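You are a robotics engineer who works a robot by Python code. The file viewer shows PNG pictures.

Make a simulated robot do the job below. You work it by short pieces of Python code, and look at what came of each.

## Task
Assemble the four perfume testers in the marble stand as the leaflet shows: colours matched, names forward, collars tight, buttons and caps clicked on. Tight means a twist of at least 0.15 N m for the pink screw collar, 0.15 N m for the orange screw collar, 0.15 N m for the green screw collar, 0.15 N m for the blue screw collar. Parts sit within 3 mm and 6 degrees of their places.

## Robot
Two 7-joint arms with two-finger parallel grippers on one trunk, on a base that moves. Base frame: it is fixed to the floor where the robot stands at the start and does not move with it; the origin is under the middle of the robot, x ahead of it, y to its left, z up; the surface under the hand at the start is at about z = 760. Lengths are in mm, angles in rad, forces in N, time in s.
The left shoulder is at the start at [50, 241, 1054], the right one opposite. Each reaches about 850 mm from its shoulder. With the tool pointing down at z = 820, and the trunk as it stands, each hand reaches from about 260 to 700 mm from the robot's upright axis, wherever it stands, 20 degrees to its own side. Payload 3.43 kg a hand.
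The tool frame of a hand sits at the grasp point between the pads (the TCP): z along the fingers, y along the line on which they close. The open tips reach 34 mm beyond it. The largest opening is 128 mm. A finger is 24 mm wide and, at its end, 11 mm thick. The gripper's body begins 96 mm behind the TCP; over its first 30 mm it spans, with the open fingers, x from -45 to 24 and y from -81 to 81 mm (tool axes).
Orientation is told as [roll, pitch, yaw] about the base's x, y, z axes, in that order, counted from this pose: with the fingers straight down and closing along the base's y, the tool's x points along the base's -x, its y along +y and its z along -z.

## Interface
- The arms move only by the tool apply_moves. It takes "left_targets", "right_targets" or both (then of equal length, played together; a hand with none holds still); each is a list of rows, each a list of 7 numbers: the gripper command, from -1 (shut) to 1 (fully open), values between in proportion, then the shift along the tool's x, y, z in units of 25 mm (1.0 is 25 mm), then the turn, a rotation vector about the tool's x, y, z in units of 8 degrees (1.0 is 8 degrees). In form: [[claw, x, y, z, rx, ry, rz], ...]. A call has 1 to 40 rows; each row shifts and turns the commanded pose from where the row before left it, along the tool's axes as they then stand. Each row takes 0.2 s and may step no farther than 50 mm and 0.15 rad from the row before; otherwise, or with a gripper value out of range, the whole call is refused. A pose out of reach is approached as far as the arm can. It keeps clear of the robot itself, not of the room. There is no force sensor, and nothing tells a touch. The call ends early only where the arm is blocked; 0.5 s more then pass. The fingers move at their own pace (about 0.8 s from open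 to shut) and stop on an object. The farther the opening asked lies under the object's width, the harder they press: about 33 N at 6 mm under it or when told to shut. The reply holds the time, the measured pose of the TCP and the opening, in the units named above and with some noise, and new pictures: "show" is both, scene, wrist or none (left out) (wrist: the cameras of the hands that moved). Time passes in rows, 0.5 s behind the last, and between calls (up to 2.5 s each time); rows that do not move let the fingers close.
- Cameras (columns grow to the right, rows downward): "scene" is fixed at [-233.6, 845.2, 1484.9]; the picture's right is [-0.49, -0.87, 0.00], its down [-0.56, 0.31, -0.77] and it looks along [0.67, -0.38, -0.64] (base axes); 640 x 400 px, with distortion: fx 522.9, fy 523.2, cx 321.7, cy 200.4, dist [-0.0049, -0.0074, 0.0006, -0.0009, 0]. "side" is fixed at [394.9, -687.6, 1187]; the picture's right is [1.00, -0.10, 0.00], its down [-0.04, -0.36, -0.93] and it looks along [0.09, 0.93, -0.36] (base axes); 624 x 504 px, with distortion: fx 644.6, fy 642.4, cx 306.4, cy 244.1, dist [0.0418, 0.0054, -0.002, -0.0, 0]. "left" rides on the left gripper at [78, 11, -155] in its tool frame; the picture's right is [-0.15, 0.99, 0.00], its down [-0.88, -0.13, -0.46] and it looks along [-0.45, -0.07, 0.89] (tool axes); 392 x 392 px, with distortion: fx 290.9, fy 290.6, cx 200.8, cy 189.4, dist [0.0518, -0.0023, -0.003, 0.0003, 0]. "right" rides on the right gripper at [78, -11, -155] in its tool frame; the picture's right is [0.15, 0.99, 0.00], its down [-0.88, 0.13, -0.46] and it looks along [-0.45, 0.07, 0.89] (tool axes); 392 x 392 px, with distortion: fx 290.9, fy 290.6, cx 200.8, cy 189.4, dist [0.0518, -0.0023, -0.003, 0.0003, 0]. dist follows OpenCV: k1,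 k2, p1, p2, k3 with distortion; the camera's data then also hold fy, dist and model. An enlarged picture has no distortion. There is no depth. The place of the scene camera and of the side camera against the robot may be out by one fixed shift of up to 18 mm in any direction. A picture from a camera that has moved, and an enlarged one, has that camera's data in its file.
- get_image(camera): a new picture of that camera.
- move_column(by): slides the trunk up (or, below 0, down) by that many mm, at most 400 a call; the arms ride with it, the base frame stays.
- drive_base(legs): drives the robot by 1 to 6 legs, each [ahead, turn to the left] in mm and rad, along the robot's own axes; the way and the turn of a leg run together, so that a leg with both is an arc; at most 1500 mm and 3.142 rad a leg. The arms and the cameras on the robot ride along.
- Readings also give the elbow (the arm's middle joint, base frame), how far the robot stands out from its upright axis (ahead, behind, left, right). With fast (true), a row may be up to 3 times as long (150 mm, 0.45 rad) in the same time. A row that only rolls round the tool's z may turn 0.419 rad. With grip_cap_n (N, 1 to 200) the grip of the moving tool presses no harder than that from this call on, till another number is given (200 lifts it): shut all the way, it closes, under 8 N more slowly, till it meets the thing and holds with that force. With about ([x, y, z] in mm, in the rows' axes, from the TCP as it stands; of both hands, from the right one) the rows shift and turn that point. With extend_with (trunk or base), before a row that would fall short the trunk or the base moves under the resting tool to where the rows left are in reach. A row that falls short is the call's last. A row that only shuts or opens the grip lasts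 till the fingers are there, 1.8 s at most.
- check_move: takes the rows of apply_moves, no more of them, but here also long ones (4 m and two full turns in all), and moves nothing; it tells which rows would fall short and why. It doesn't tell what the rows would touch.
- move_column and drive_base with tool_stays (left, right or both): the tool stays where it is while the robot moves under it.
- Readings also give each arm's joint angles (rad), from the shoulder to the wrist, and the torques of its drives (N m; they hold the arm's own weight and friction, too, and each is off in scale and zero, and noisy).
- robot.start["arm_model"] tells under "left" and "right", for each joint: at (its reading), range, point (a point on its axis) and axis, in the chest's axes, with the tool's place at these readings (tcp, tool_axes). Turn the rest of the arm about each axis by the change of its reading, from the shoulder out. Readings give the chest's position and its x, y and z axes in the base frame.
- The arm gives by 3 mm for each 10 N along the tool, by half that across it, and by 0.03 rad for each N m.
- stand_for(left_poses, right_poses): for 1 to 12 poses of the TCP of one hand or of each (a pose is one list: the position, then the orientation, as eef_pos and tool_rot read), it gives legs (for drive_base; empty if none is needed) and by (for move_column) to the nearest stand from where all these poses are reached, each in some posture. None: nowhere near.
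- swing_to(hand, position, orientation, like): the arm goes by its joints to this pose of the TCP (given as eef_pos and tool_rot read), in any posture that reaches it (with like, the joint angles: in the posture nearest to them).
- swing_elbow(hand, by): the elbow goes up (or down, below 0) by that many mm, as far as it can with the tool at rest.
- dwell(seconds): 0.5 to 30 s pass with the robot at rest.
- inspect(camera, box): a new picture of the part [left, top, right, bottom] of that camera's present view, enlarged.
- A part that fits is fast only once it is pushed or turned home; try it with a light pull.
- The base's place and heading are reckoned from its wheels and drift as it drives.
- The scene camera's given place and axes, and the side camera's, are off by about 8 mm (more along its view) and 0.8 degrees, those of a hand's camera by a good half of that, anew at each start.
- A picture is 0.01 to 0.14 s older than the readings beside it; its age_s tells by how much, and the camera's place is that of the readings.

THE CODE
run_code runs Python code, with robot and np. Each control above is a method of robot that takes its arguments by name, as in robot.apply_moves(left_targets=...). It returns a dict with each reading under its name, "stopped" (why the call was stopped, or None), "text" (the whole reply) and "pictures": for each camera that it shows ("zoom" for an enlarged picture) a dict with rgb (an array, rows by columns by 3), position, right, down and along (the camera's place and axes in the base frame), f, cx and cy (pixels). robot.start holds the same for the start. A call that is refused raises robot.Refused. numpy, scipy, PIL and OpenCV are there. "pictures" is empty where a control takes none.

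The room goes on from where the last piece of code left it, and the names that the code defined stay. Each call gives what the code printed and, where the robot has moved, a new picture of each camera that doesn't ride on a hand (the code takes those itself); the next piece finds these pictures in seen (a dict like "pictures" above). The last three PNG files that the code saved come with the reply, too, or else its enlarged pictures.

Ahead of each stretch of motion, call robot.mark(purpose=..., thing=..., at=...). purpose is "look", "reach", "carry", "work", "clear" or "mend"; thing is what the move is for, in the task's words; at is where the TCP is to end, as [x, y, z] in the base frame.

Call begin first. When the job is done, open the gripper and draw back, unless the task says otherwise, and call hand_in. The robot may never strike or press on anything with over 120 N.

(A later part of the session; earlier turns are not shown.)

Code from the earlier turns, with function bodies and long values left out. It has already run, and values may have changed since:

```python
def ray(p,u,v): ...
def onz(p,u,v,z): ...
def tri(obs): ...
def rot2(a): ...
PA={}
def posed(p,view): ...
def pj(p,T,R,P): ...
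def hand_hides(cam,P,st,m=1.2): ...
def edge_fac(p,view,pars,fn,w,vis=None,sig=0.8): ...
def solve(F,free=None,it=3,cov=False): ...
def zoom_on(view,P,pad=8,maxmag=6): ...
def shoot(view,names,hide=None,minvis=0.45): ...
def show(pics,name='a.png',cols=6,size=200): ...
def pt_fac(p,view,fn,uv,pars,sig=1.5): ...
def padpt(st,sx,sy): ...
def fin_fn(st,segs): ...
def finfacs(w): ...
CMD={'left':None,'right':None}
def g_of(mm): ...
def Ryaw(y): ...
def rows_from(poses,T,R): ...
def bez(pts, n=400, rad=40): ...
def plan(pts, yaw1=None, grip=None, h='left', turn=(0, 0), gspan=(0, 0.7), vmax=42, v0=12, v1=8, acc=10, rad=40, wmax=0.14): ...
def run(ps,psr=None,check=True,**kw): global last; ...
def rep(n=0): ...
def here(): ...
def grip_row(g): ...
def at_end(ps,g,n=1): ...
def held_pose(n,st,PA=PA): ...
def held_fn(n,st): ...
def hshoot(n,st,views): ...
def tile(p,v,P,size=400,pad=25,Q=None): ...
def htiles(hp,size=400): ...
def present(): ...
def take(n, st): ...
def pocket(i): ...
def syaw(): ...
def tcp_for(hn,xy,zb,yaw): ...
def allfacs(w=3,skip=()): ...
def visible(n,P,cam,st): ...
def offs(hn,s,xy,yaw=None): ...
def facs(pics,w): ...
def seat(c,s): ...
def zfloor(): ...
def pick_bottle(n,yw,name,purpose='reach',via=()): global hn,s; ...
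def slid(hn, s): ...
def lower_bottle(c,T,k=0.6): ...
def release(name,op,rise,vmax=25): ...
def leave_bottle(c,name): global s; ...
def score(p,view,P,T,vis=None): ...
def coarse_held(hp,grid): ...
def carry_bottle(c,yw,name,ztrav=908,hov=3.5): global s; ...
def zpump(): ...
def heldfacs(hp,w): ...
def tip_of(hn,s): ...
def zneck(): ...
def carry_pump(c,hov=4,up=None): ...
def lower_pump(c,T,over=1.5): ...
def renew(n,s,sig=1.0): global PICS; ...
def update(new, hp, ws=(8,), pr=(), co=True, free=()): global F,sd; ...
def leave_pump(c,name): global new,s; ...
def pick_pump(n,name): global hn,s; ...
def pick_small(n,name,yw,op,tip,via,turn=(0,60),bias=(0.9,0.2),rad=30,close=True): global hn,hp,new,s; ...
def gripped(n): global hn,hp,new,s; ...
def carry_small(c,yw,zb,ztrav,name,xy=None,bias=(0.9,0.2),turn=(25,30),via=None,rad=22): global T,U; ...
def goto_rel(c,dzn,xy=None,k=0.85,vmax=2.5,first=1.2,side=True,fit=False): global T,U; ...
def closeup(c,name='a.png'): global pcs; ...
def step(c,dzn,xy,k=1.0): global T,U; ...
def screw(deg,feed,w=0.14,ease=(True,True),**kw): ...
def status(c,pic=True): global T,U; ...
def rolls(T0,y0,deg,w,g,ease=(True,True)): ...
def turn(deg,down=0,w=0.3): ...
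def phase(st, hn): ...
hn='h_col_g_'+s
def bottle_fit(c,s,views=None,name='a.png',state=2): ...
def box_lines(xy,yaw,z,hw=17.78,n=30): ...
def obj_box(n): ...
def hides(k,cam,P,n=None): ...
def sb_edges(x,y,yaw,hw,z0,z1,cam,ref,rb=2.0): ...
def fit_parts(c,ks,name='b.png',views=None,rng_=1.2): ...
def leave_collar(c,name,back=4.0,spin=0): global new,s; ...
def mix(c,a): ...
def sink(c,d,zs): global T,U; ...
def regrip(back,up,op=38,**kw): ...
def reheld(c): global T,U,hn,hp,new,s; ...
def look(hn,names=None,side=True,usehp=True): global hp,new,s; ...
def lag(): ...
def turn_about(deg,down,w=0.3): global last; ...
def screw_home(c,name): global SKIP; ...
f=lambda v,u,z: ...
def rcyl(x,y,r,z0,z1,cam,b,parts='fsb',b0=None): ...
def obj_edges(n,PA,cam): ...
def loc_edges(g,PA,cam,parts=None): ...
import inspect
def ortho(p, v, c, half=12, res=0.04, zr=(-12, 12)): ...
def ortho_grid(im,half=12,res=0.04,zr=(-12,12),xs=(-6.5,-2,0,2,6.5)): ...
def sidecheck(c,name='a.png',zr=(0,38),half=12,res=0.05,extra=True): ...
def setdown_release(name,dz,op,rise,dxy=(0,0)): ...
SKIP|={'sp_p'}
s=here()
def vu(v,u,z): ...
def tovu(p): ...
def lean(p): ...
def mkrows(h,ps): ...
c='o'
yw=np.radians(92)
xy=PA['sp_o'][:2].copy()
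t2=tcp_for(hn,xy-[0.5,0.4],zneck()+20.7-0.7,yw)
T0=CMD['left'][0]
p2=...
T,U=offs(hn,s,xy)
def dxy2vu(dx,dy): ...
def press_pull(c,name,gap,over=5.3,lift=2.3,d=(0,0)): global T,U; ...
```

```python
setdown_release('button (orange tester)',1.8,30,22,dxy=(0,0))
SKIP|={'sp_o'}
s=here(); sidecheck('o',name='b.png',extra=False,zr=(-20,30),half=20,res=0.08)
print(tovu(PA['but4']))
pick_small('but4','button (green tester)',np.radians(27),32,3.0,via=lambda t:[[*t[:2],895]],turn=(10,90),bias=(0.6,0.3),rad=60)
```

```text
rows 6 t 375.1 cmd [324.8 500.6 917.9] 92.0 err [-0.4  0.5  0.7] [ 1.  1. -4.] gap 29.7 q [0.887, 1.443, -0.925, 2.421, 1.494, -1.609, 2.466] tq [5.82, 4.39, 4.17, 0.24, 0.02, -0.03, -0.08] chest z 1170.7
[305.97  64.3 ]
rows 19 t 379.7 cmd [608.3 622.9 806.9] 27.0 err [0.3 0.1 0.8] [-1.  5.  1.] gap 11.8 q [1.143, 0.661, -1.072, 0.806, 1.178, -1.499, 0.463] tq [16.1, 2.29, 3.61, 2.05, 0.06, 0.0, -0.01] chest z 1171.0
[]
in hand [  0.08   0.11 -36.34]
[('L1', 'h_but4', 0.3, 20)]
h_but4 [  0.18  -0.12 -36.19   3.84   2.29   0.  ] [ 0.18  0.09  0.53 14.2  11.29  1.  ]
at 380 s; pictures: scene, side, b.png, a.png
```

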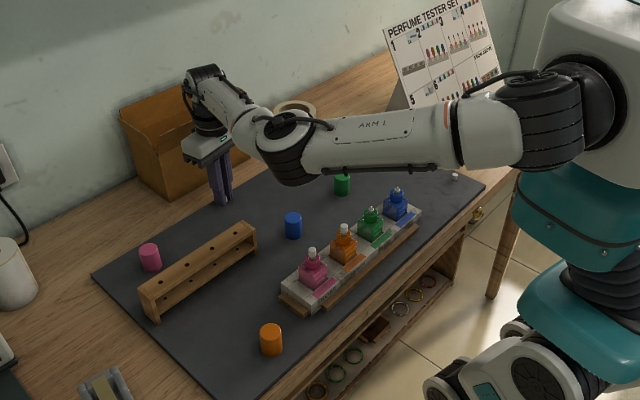

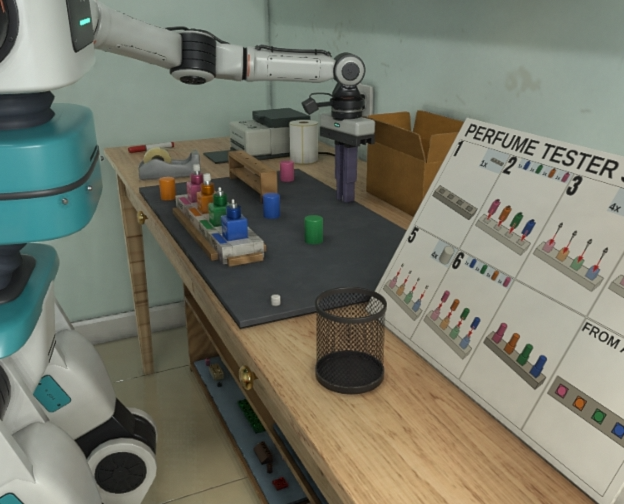

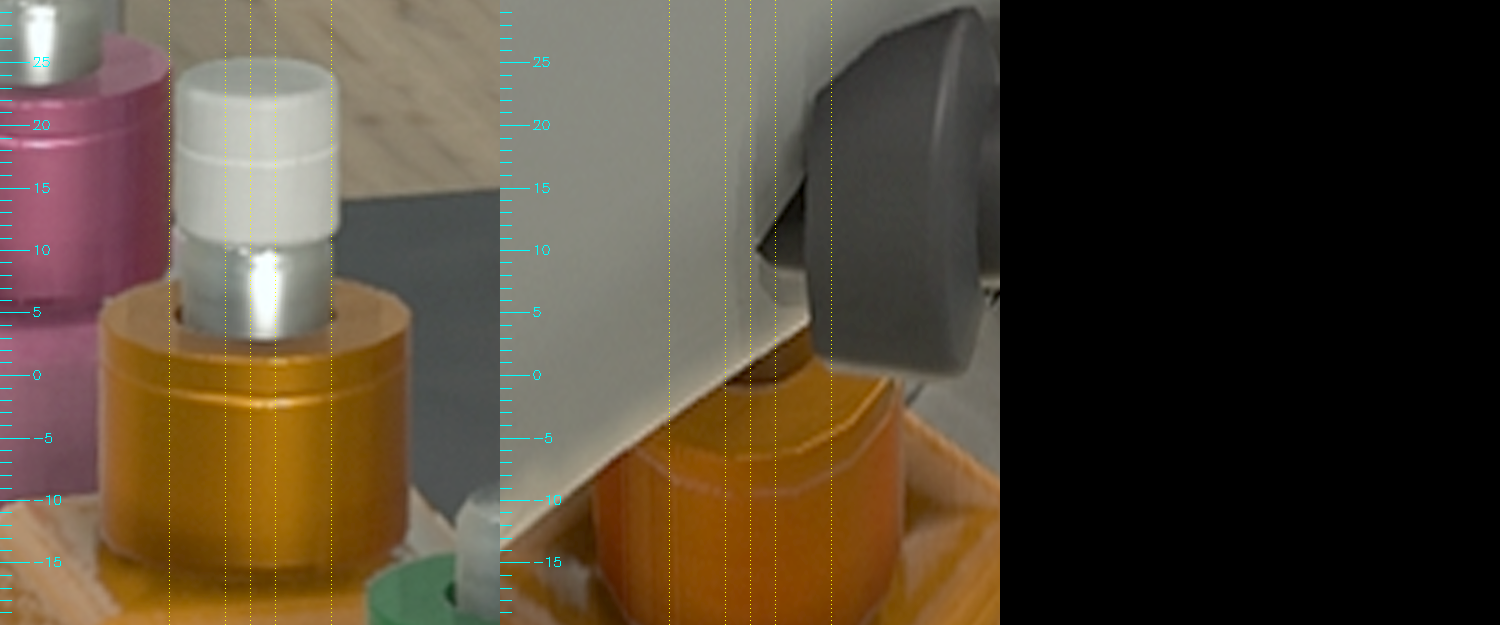

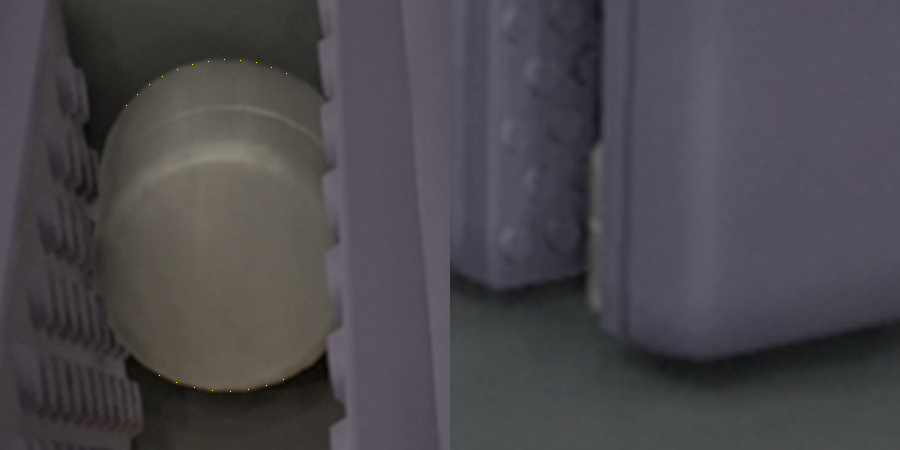

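```python
c='g'
carry_small(c,np.radians(90),zneck()+20.7,880,'button (green tester)',xy=PA['sp_g'][:2].copy(),bias=(0.3,0.5),turn=(140,20),rad=30)
sidecheck(c)
```

```text
rows 20 t 384.0 cmd [349.3 431.9 904.4] 90.0 err [1.5 0.3 1.4] [ 2.  0. -3.] gap 11.8 q [0.888, 1.093, -0.939, 2.386, 1.37, -1.787, 2.66] tq [7.74, 4.04, 4.24, 1.44, -0.03, 0.07, -0.06] chest z 1171.2
[('L1', 'cap_b', 0.2, 28), ('L1', 'cap_g', 0.3, 49), ('L1', 'stand', 0.5, 48), ('L1', 'stand', 0.6, 70), ('L1', 'sb_b', 0.9, 72), ('L1', 'sp_b', 0.6, 81), ('L1', 'sc_b', 0.9, 61), ('L1', 'h_but4', 0.3, 20), ('si', 'h_but4', 0.3, 27)]
bottom [349.98 433.27 868.83] offset (v,u) [0.49 0.58] tilt mrad [4.2 5.4] yaw err deg None tcp-cmd [0.63 1.3  0.68]
[  0.14  -0.08 -36.21   4.14   3.92  -0.  ] above neck 20.751165987067793
at 384 s; pictures: scene, side, a.png
```

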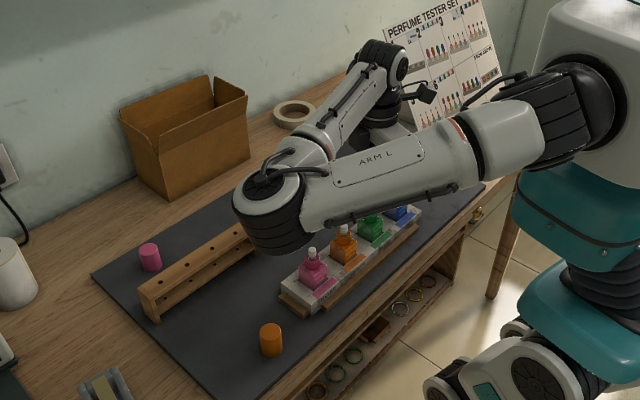

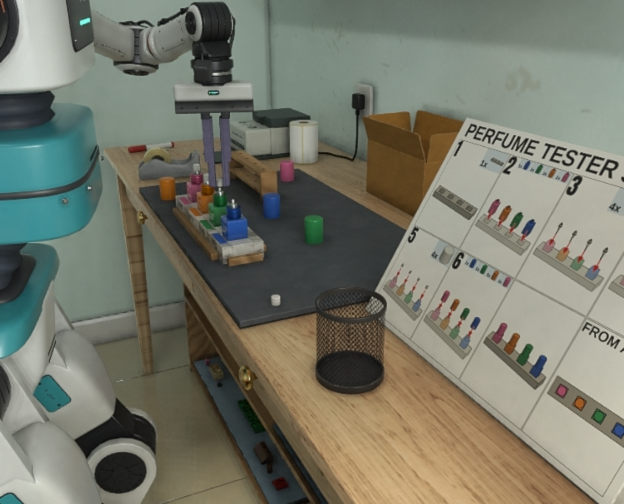

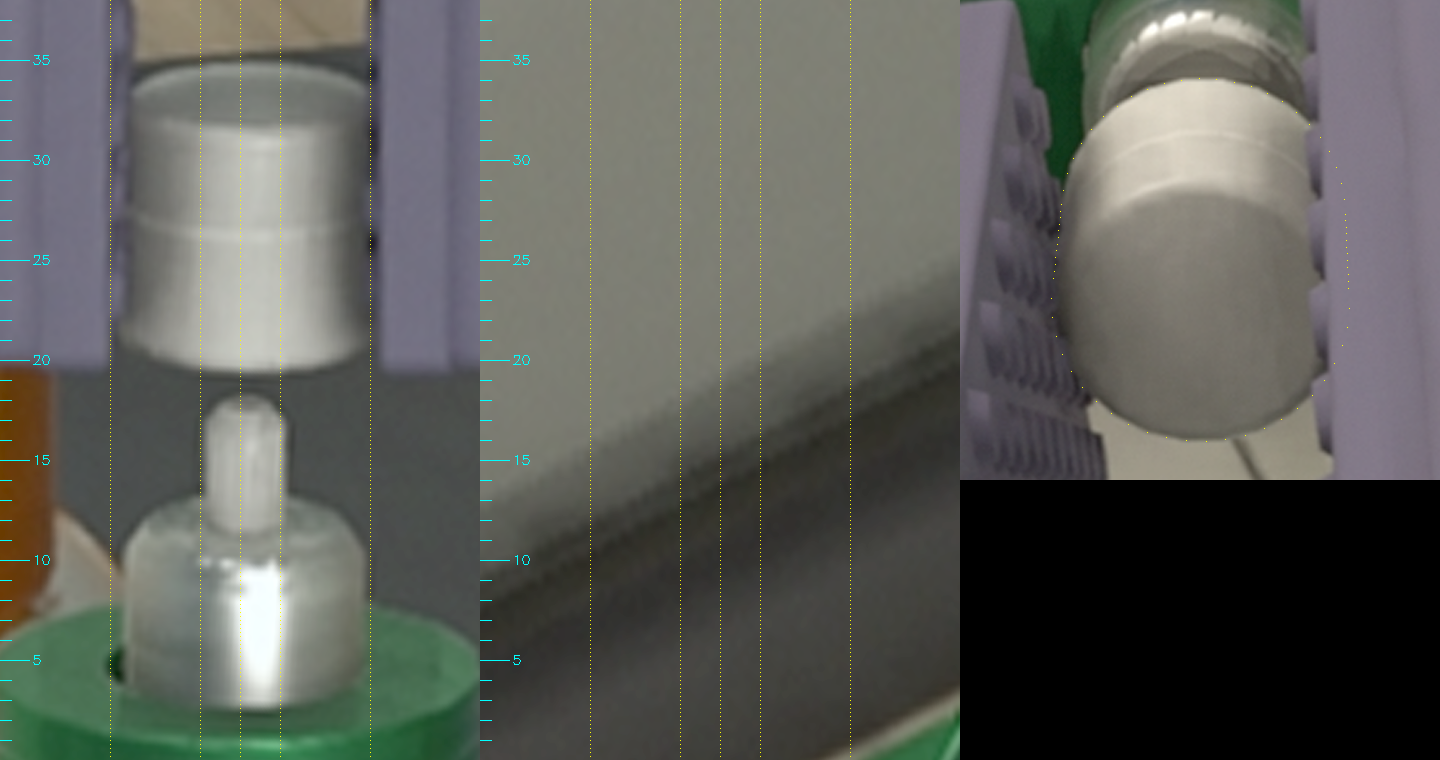

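```python
robot.mark(purpose='carry',thing='button (green tester)',at=(CMD['left'][0]+[0,-0.55,-6.6]).tolist())
sink(c,dxy2vu(-0.05,-0.55),[1.2,3.0,4.9,6.6]); print('lag',lag()); sidecheck(c)
```

```text
rows 4 t 385.1 cmd [349.2 431.3 897.8] 90.0 err [0.2 0.2 1.1] [ 2.  0. -3.] gap 11.8 q [0.873, 1.091, -0.951, 2.384, 1.346, -1.775, 2.66] tq [7.65, 3.99, 4.22, 1.34, -0.01, 0.06, -0.04] chest z 1171.2
[('L1', 'cap_b', 0.1, 25), ('L1', 'cap_g', 0.4, 46), ('L1', 'stand', 0.5, 48), ('L1', 'stand', 0.5, 71), ('L1', 'sb_b', 1.0, 71), ('L1', 'sp_b', 0.7, 86), ('L1', 'sc_b', 0.9, 70)]
bottom [349.38 432.1  861.63] offset (v,u) [-0.28 -0.64] tilt mrad [3.6 4.9] yaw err deg None tcp-cmd [0.06 0.67 0.08]
above neck 13.55
lag -0.7241228628525278
at 385 s; pictures: scene, side, a.png
```

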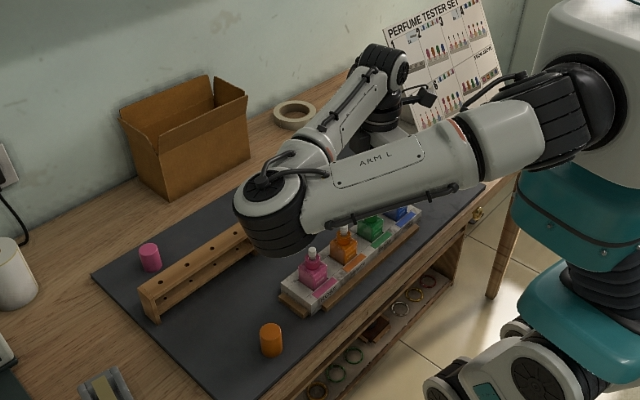

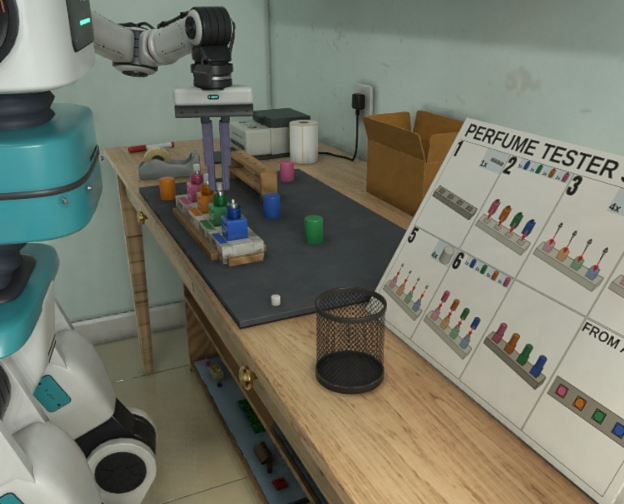

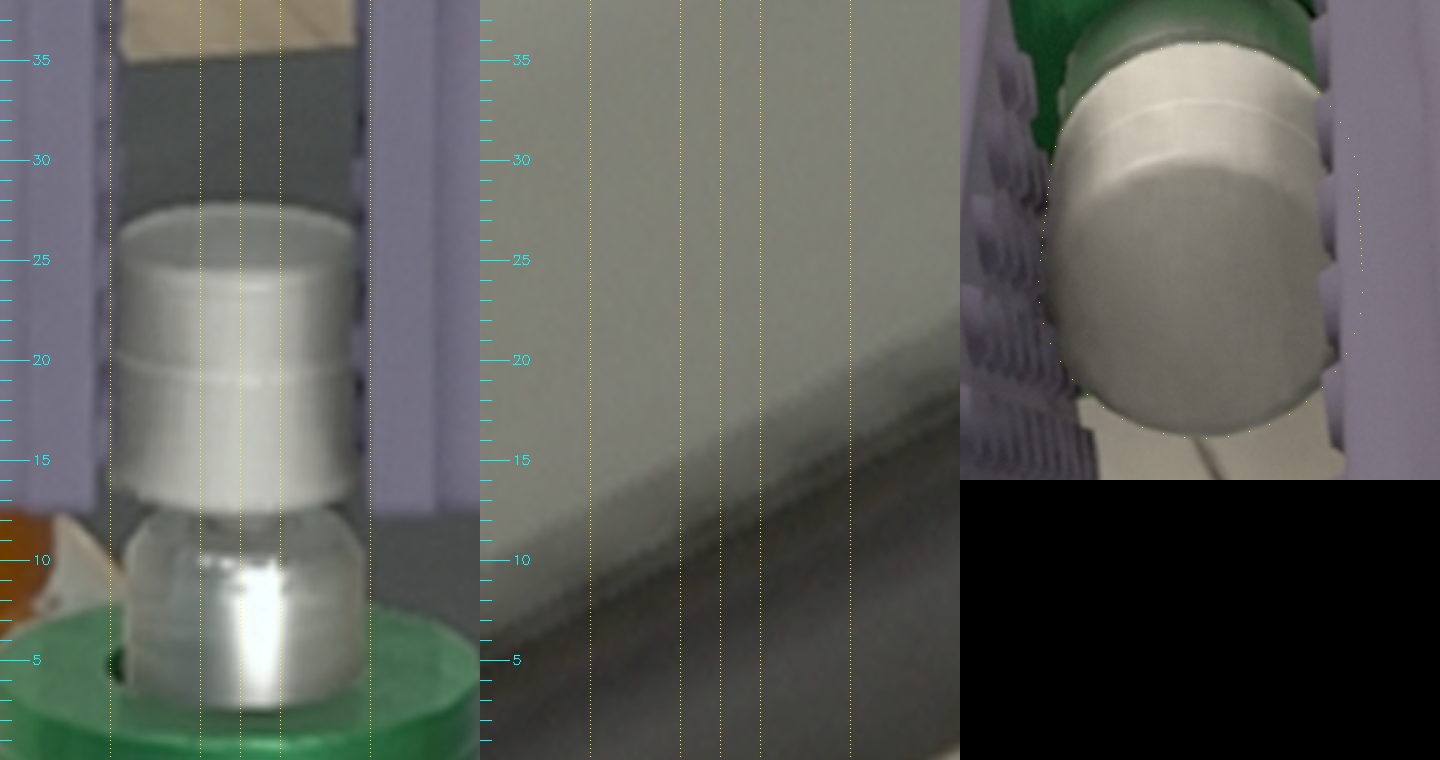

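```python
press_pull(c,'button (green tester)',2.1,over=5.5,lift=3.0,d=(0.35,0.2)); sidecheck(c)
```

```text
rows 8 t 387.0 cmd [349.6 431.5 898.7] 90.0 err [0.6 1.3 0.2] [ 2.  0. -3.] gap 11.8 q [0.874, 1.089, -0.948, 2.381, 1.349, -1.777, 2.656] tq [9.06, 3.58, 4.72, 0.93, -0.02, -0.06, -0.04] chest z 1171.0
[('L1', 'cap_b', 0.2, 24), ('L1', 'cap_g', 0.4, 47), ('L1', 'stand', 0.4, 48), ('L1', 'stand', 0.5, 68), ('L1', 'sb_b', 0.9, 70), ('L1', 'sb_g', 0.7, 20), ('L1', 'sp_b', 0.6, 84), ('L1', 'sc_b', 1.1, 69)]
bottom [350.49 432.53 862.37] offset (v,u) [ 0.75 -0.28] tilt mrad [3.1 5.4] yaw err deg None tcp-cmd [ 0.8   0.91 -0.09]
above neck 14.285768804590361 lag -0.8878489429463798
at 387 s; pictures: scene, side, a.png
```

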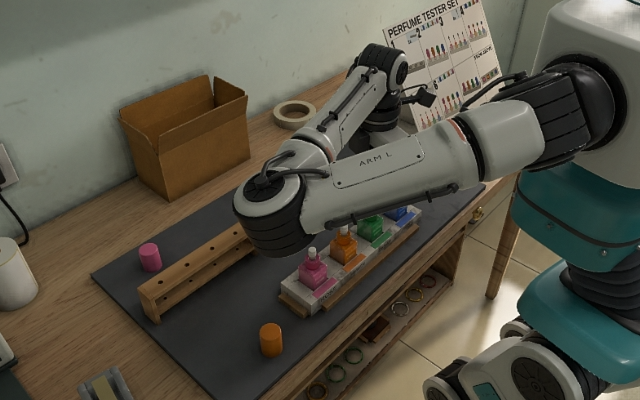

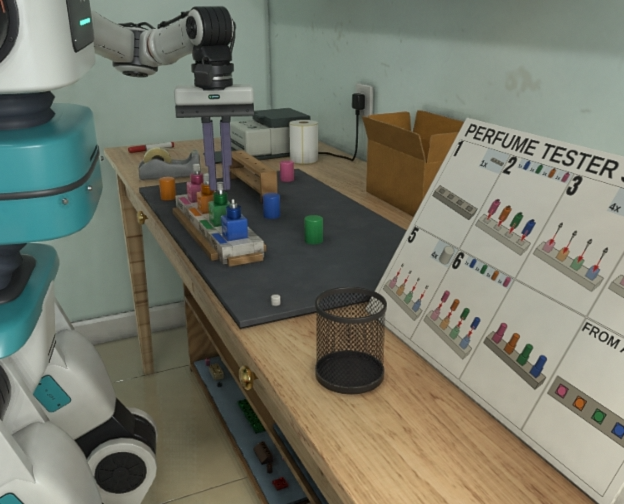

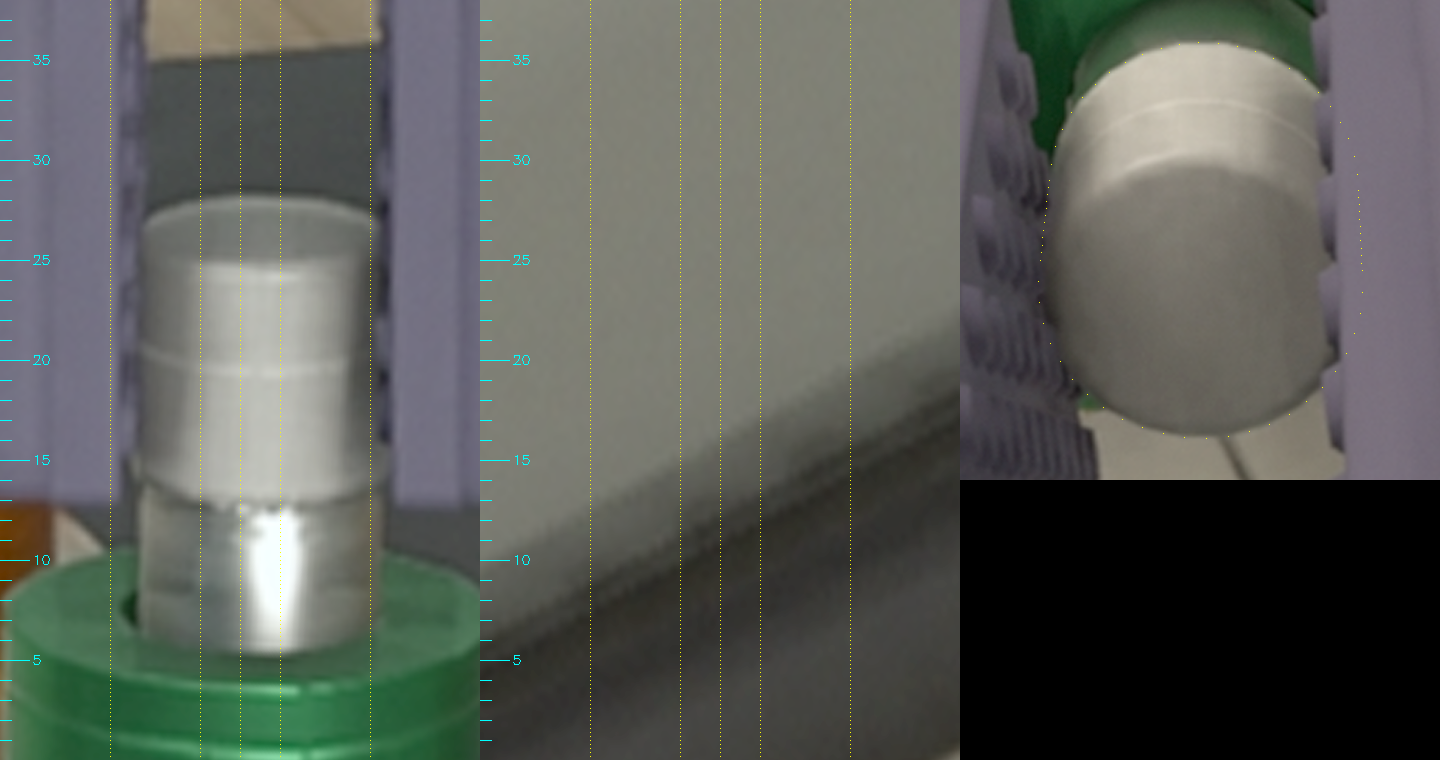

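```python
setdown_release('button (green tester)',3.4,30,23,dxy=(-0.7,-0.1))
SKIP|={'sp_g'}
s=here(); sidecheck('g',name='b.png',extra=False,zr=(-20,30),half=20,res=0.08)
pick_small('but1','button (blue tester)',np.radians(50),32,3.0,via=lambda t:[[*t[:2],895]],turn=(10,90),bias=(0.6,0.3),rad=60)
```

```text
rows 7 t 389.2 cmd [348.9 431.4 918.3] 90.0 err [1.1 0.4 1.4] [ 0.  0. -3.] gap 29.7 q [0.918, 1.082, -0.913, 2.393, 1.415, -1.824, 2.677] tq [8.39, 2.88, 4.09, 1.02, 0.05, -0.02, 0.02] chest z 1171.2
rows 17 t 393.5 cmd [426.5 150.6 806.9] 50.0 err [-0.6  0.5  2.2] [ 0. -3.  4.] gap 11.9 q [1.164, 0.115, -1.55, 1.66, 1.164, -1.581, 2.33] tq [12.93, -2.25, 5.27, 2.36, 0.02, -0.04, -0.01] chest z 1169.4
[]
in hand [  0.12  -0.61 -36.64]
[('L1', 'h_but1', 0.2, 21)]
h_but1 [ -0.63  -0.1  -36.44   3.32  12.85   0.  ] [ 0.18  0.09  0.53 13.34 11.43  1.  ]
at 394 s; pictures: scene, side, b.png, a.png
```

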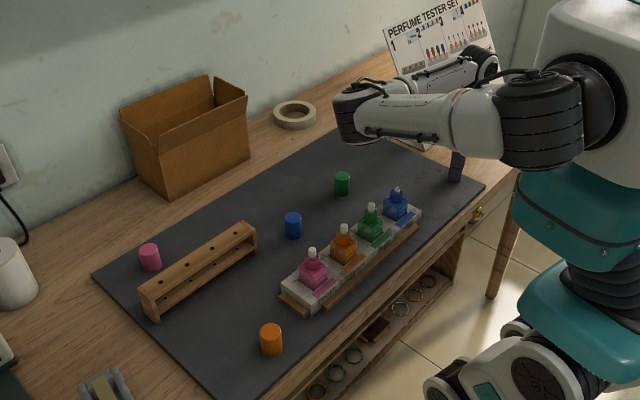

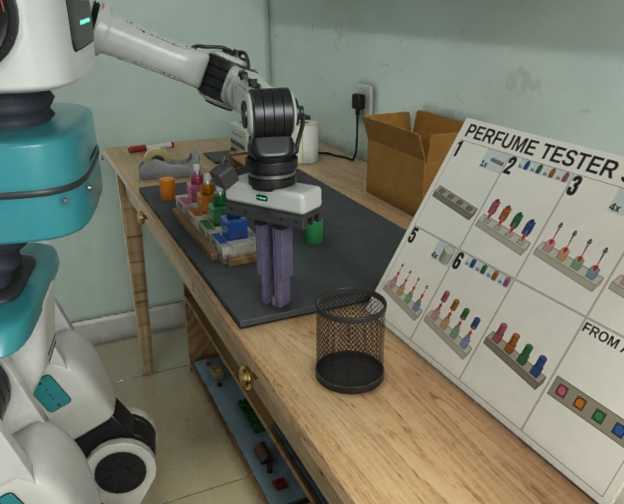

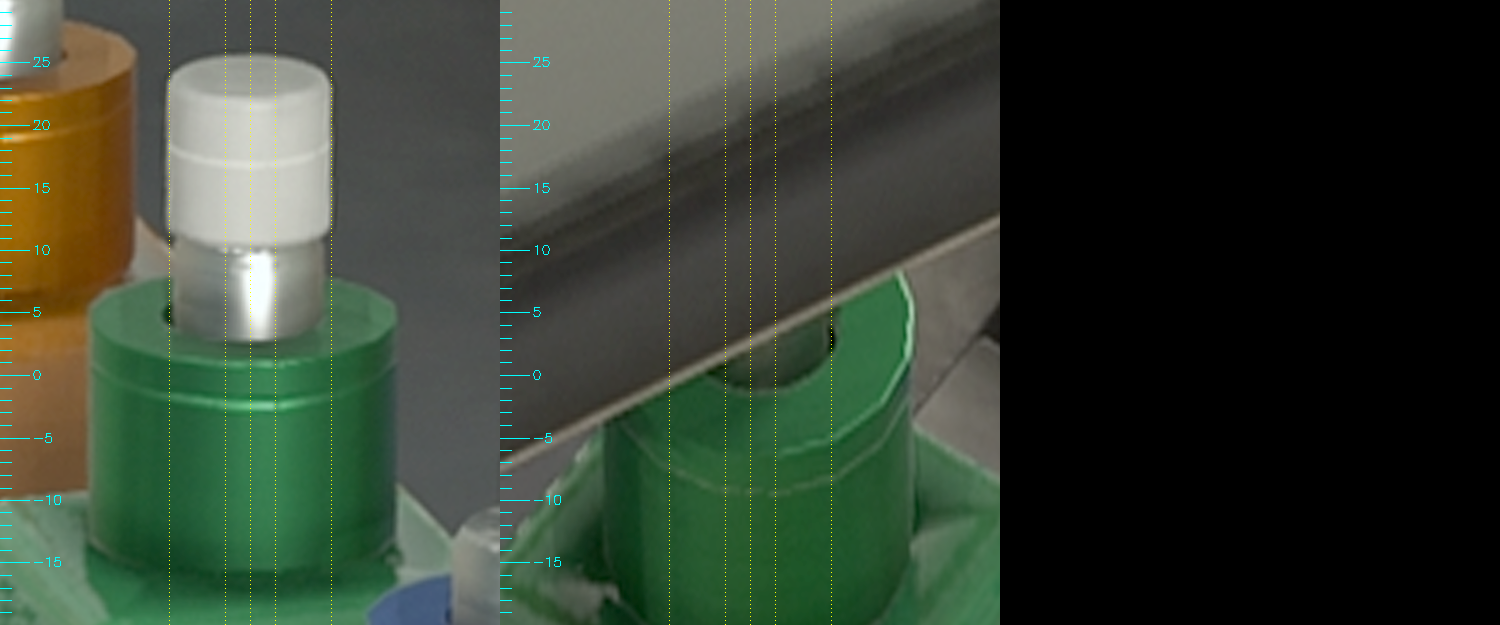

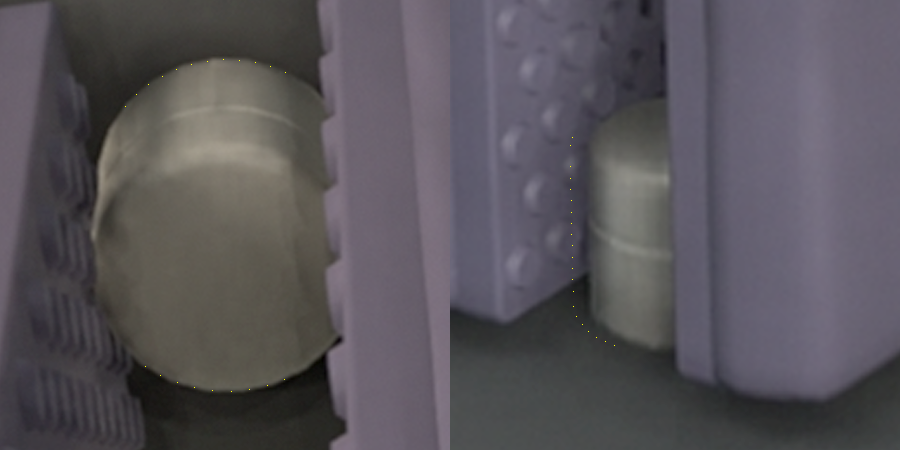

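```python
c='b'
carry_small(c,np.radians(84),zneck()+20.7,880,'button (blue tester)',xy=PA['sp_b'][:2].copy(),bias=(0.4,0.4),turn=(120,20),rad=30)
sidecheck(c)
```

```text
rows 16 t 397.0 cmd [372.2 357.5 904.6] 84.0 err [1.4 0.1 0.5] [ 6. -3. -2.] gap 11.9 q [1.258, 0.838, -1.353, 2.285, 1.407, -1.696, 2.794] tq [10.39, 0.51, 4.59, 1.28, -0.04, 0.01, 0.02] chest z 1171.3
[('L1', 'cap_g', 0.4, 72), ('L1', 'stand', 0.6, 36), ('L1', 'stand', 1.1, 50), ('L1', 'sb_b', 0.4, 23), ('L1', 'h_but1', 0.4, 21), ('si', 'h_but1', 0.4, 24)]
bottom [372.76 356.68 869.31] offset (v,u) [-0.01 -0.61] tilt mrad [5.8 1.1] yaw err deg None tcp-cmd [0.86 0.08 0.31]
[ -0.93  -0.03 -35.62   0.31   2.     0.  ] above neck 21.23346618596156
at 397 s; pictures: scene, side, a.png
```

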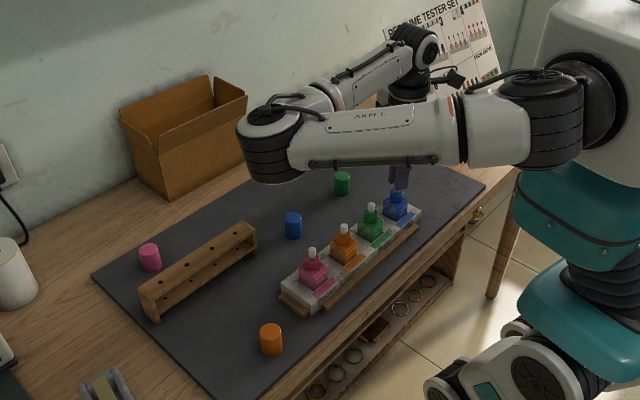

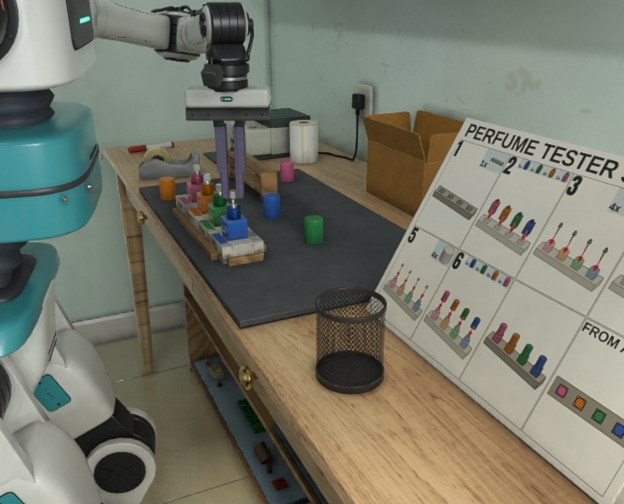

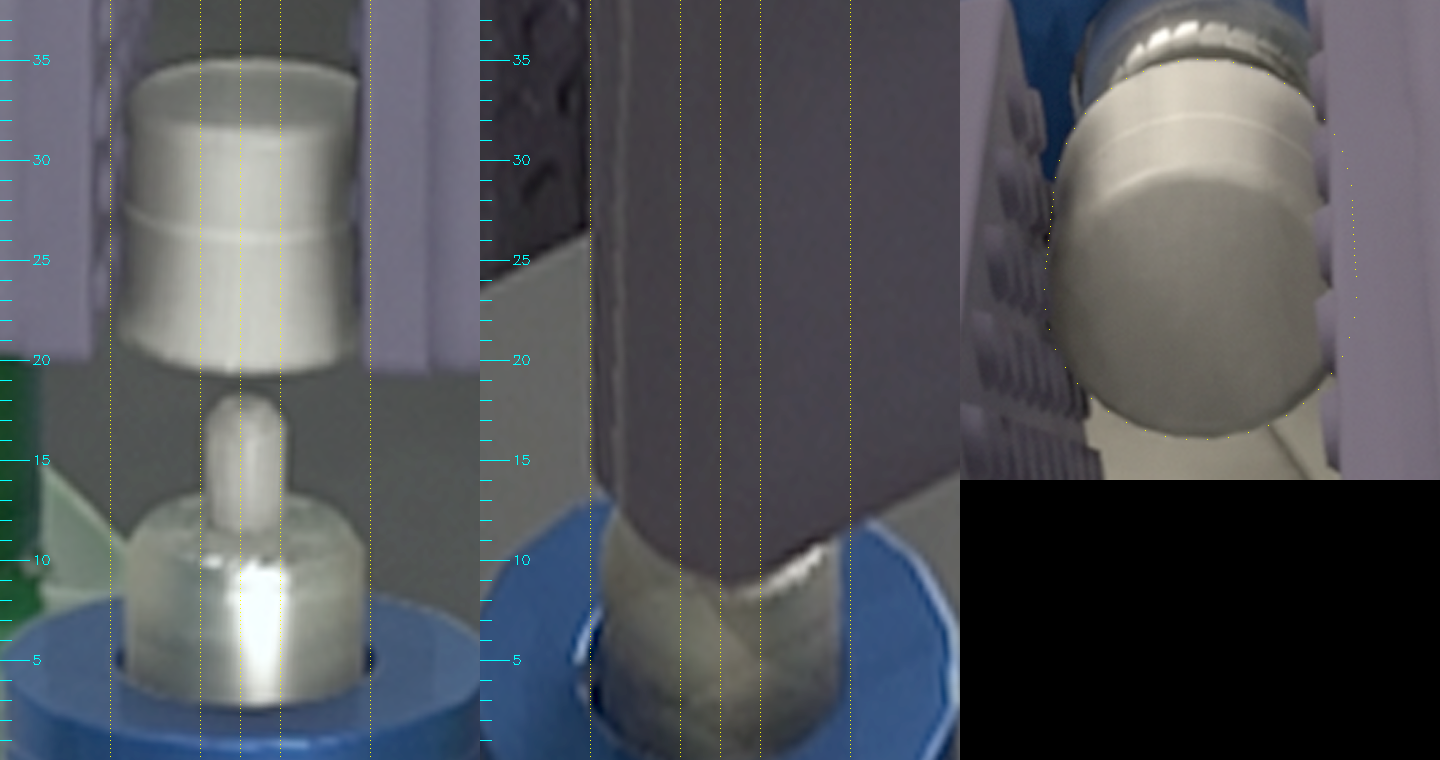

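```python
robot.mark(purpose='carry',thing='button (blue tester)',at=(CMD['left'][0]+[0.2,0.45,-6.8]).tolist())
sink(c,dxy2vu(0.2,0.45),[1.2,3.0,5.0,6.8]); print('lag',lag()); sidecheck(c)
```

```text
rows 4 t 398.1 cmd [372.4 357.9 897.8] 84.0 err [ 1.  -0.   1.3] [ 6. -3. -2.] gap 11.9 q [1.244, 0.841, -1.361, 2.281, 1.388, -1.684, 2.787] tq [10.4, 0.9, 4.66, 1.11, -0.06, 0.04, -0.05] chest z 1171.3
[('L1', 'cap_g', 0.5, 72), ('L1', 'stand', 0.4, 33), ('L1', 'stand', 1.0, 60)]
bottom [373.32 357.49 862.56] offset (v,u) [ 0.4  -0.81] tilt mrad [5.3 0.7] yaw err deg None tcp-cmd [1.21 0.42 0.35]
above neck 14.48
lag -0.4452199331317843
at 398 s; pictures: scene, side, a.png
```

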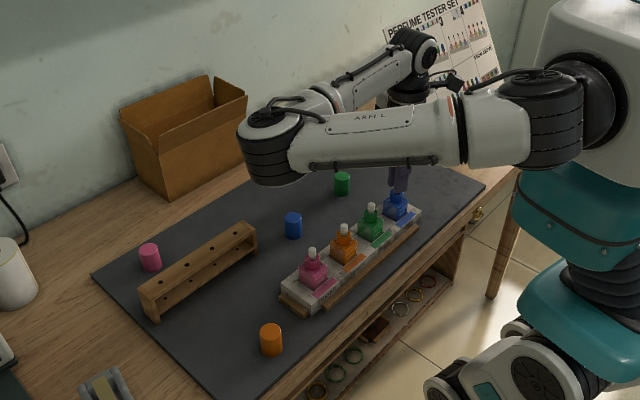

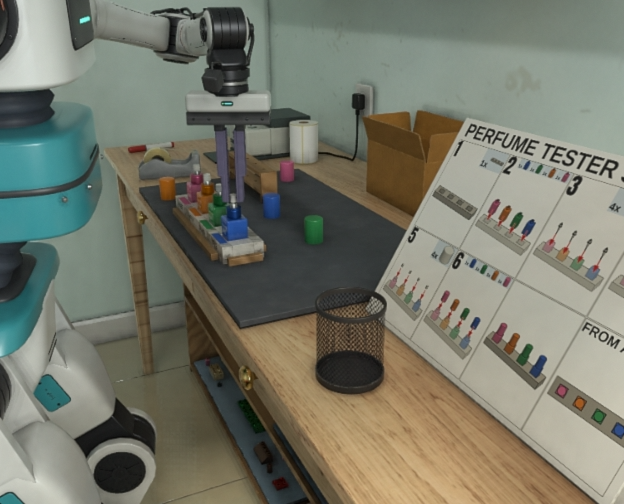

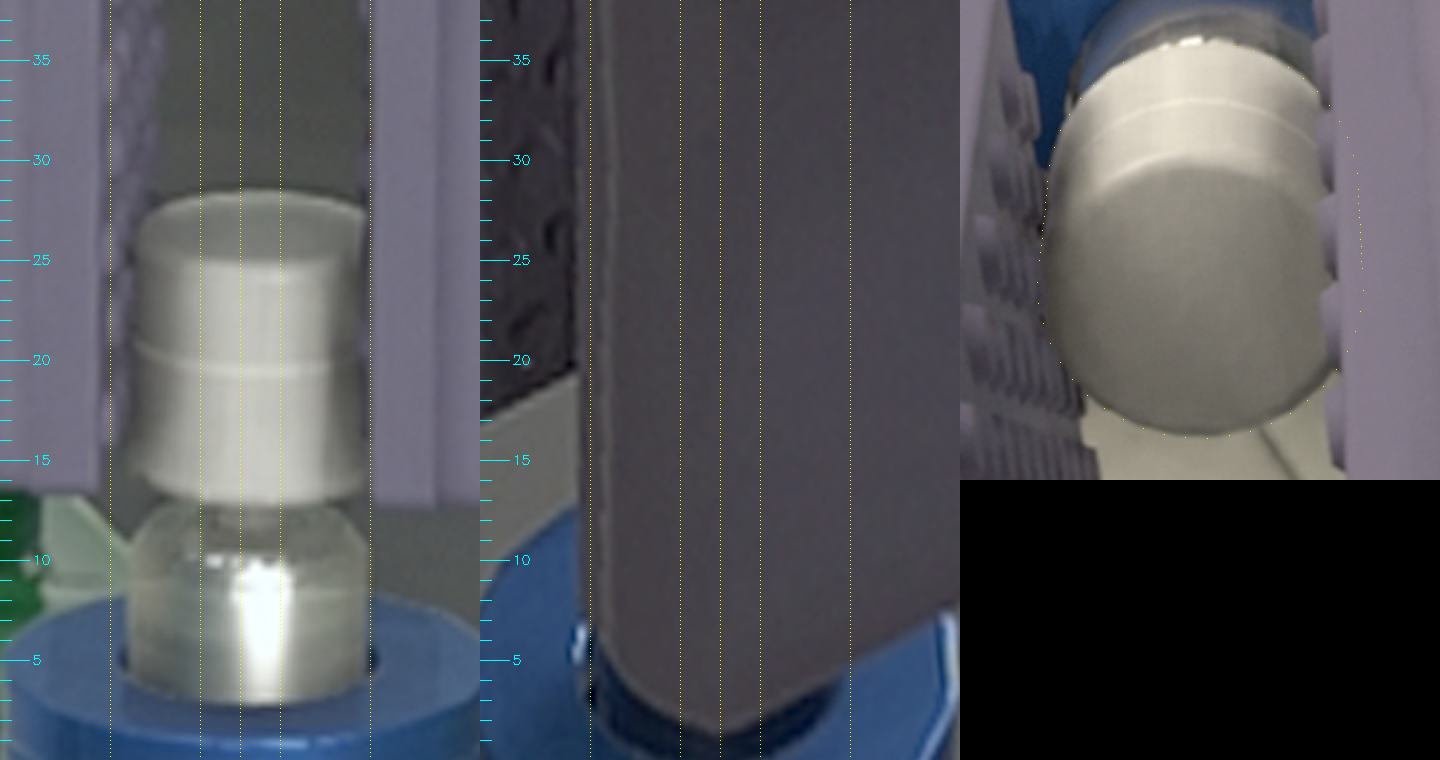

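```python
press_pull(c,'button (blue tester)',2.6,over=5.5,lift=2.8,d=(-0.35,-0.15)); sidecheck(c)
```

```text
rows 8 t 400.0 cmd [372.  357.8 898. ] 84.0 err [ 1.6 -0.7 -0.4] [ 6. -3. -2.] gap 11.9 q [1.239, 0.841, -1.36, 2.283, 1.382, -1.686, 2.789] tq [10.9, 1.3, 5.06, 1.16, 0.09, -0.07, 0.0] chest z 1171.1
[('L1', 'cap_g', 0.4, 72), ('L1', 'stand', 0.5, 36), ('L1', 'stand', 1.0, 60), ('L1', 'sb_b', 0.4, 25)]
bottom [372.73 357.27 861.5 ] offset (v,u) [ 0.15 -0.03] tilt mrad [ 4.2 -0. ] yaw err deg None tcp-cmd [ 0.94  0.33 -0.9 ]
above neck 13.422979643332837 lag -1.6996268323687673
at 400 s; pictures: scene, side, a.png
```

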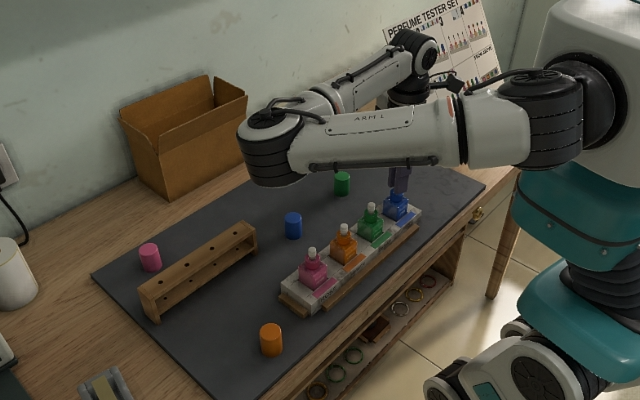

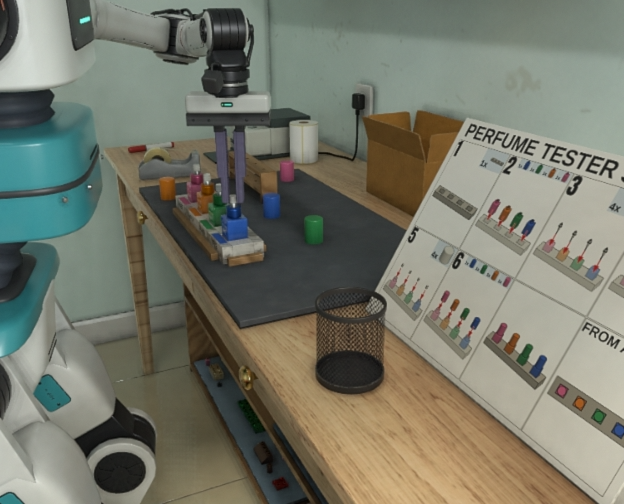

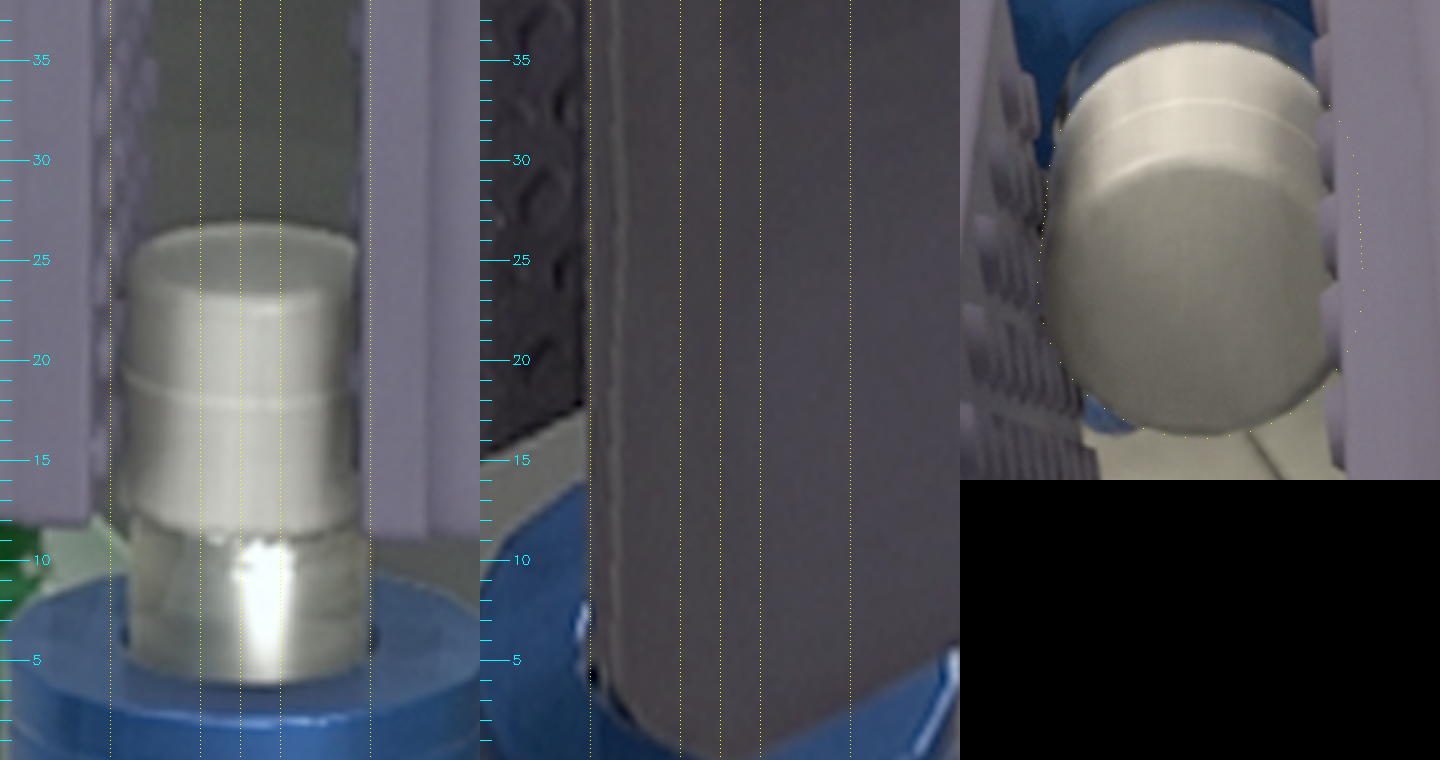

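```python
setdown_release('button (blue tester)',2.4,30,27,dxy=(0,0))
SKIP|={'sp_b'}
s=here(); sidecheck('b',name='b.png',extra=False,zr=(-20,30),half=20,res=0.08)
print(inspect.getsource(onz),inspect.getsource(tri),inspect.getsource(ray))
pS=posed(robot.get_image(camera='scene')['pictures']['scene'],'scene'); pD=posed(robot.get_image(camera='side')['pictures']['side'],'side')
for nm,uv in [('carton fl base',(165,200)),('carton fr base',(250,156)),('roll base',(20,305))]:
    P=onz(pS,uv,767); print(nm,np.round(P),tovu(P).round())
print('cap_p',tovu(PA['cap_p']).round(),'cap_o',tovu(PA['cap_o']).round(),'cap_g',tovu(PA['cap_g']).round(),'cap_b',tovu(PA['cap_b']).round())
```

```text
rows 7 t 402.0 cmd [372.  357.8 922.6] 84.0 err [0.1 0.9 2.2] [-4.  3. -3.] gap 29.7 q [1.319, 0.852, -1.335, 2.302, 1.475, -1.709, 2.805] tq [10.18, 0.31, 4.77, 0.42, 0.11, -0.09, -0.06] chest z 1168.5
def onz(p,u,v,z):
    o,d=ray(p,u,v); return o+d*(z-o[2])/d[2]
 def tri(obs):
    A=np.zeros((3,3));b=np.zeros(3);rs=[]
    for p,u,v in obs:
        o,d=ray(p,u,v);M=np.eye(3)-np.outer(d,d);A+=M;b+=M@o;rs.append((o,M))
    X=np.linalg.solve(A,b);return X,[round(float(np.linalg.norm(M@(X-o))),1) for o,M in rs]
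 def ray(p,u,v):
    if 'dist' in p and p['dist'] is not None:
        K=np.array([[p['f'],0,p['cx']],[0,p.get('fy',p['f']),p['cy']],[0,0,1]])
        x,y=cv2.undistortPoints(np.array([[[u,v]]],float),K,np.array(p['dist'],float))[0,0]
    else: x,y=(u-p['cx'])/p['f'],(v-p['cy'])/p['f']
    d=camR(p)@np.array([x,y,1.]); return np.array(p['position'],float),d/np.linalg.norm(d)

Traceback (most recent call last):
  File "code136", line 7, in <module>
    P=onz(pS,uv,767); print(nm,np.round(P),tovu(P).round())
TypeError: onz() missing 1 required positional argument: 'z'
at 402 s; pictures: scene, side, b.png
```

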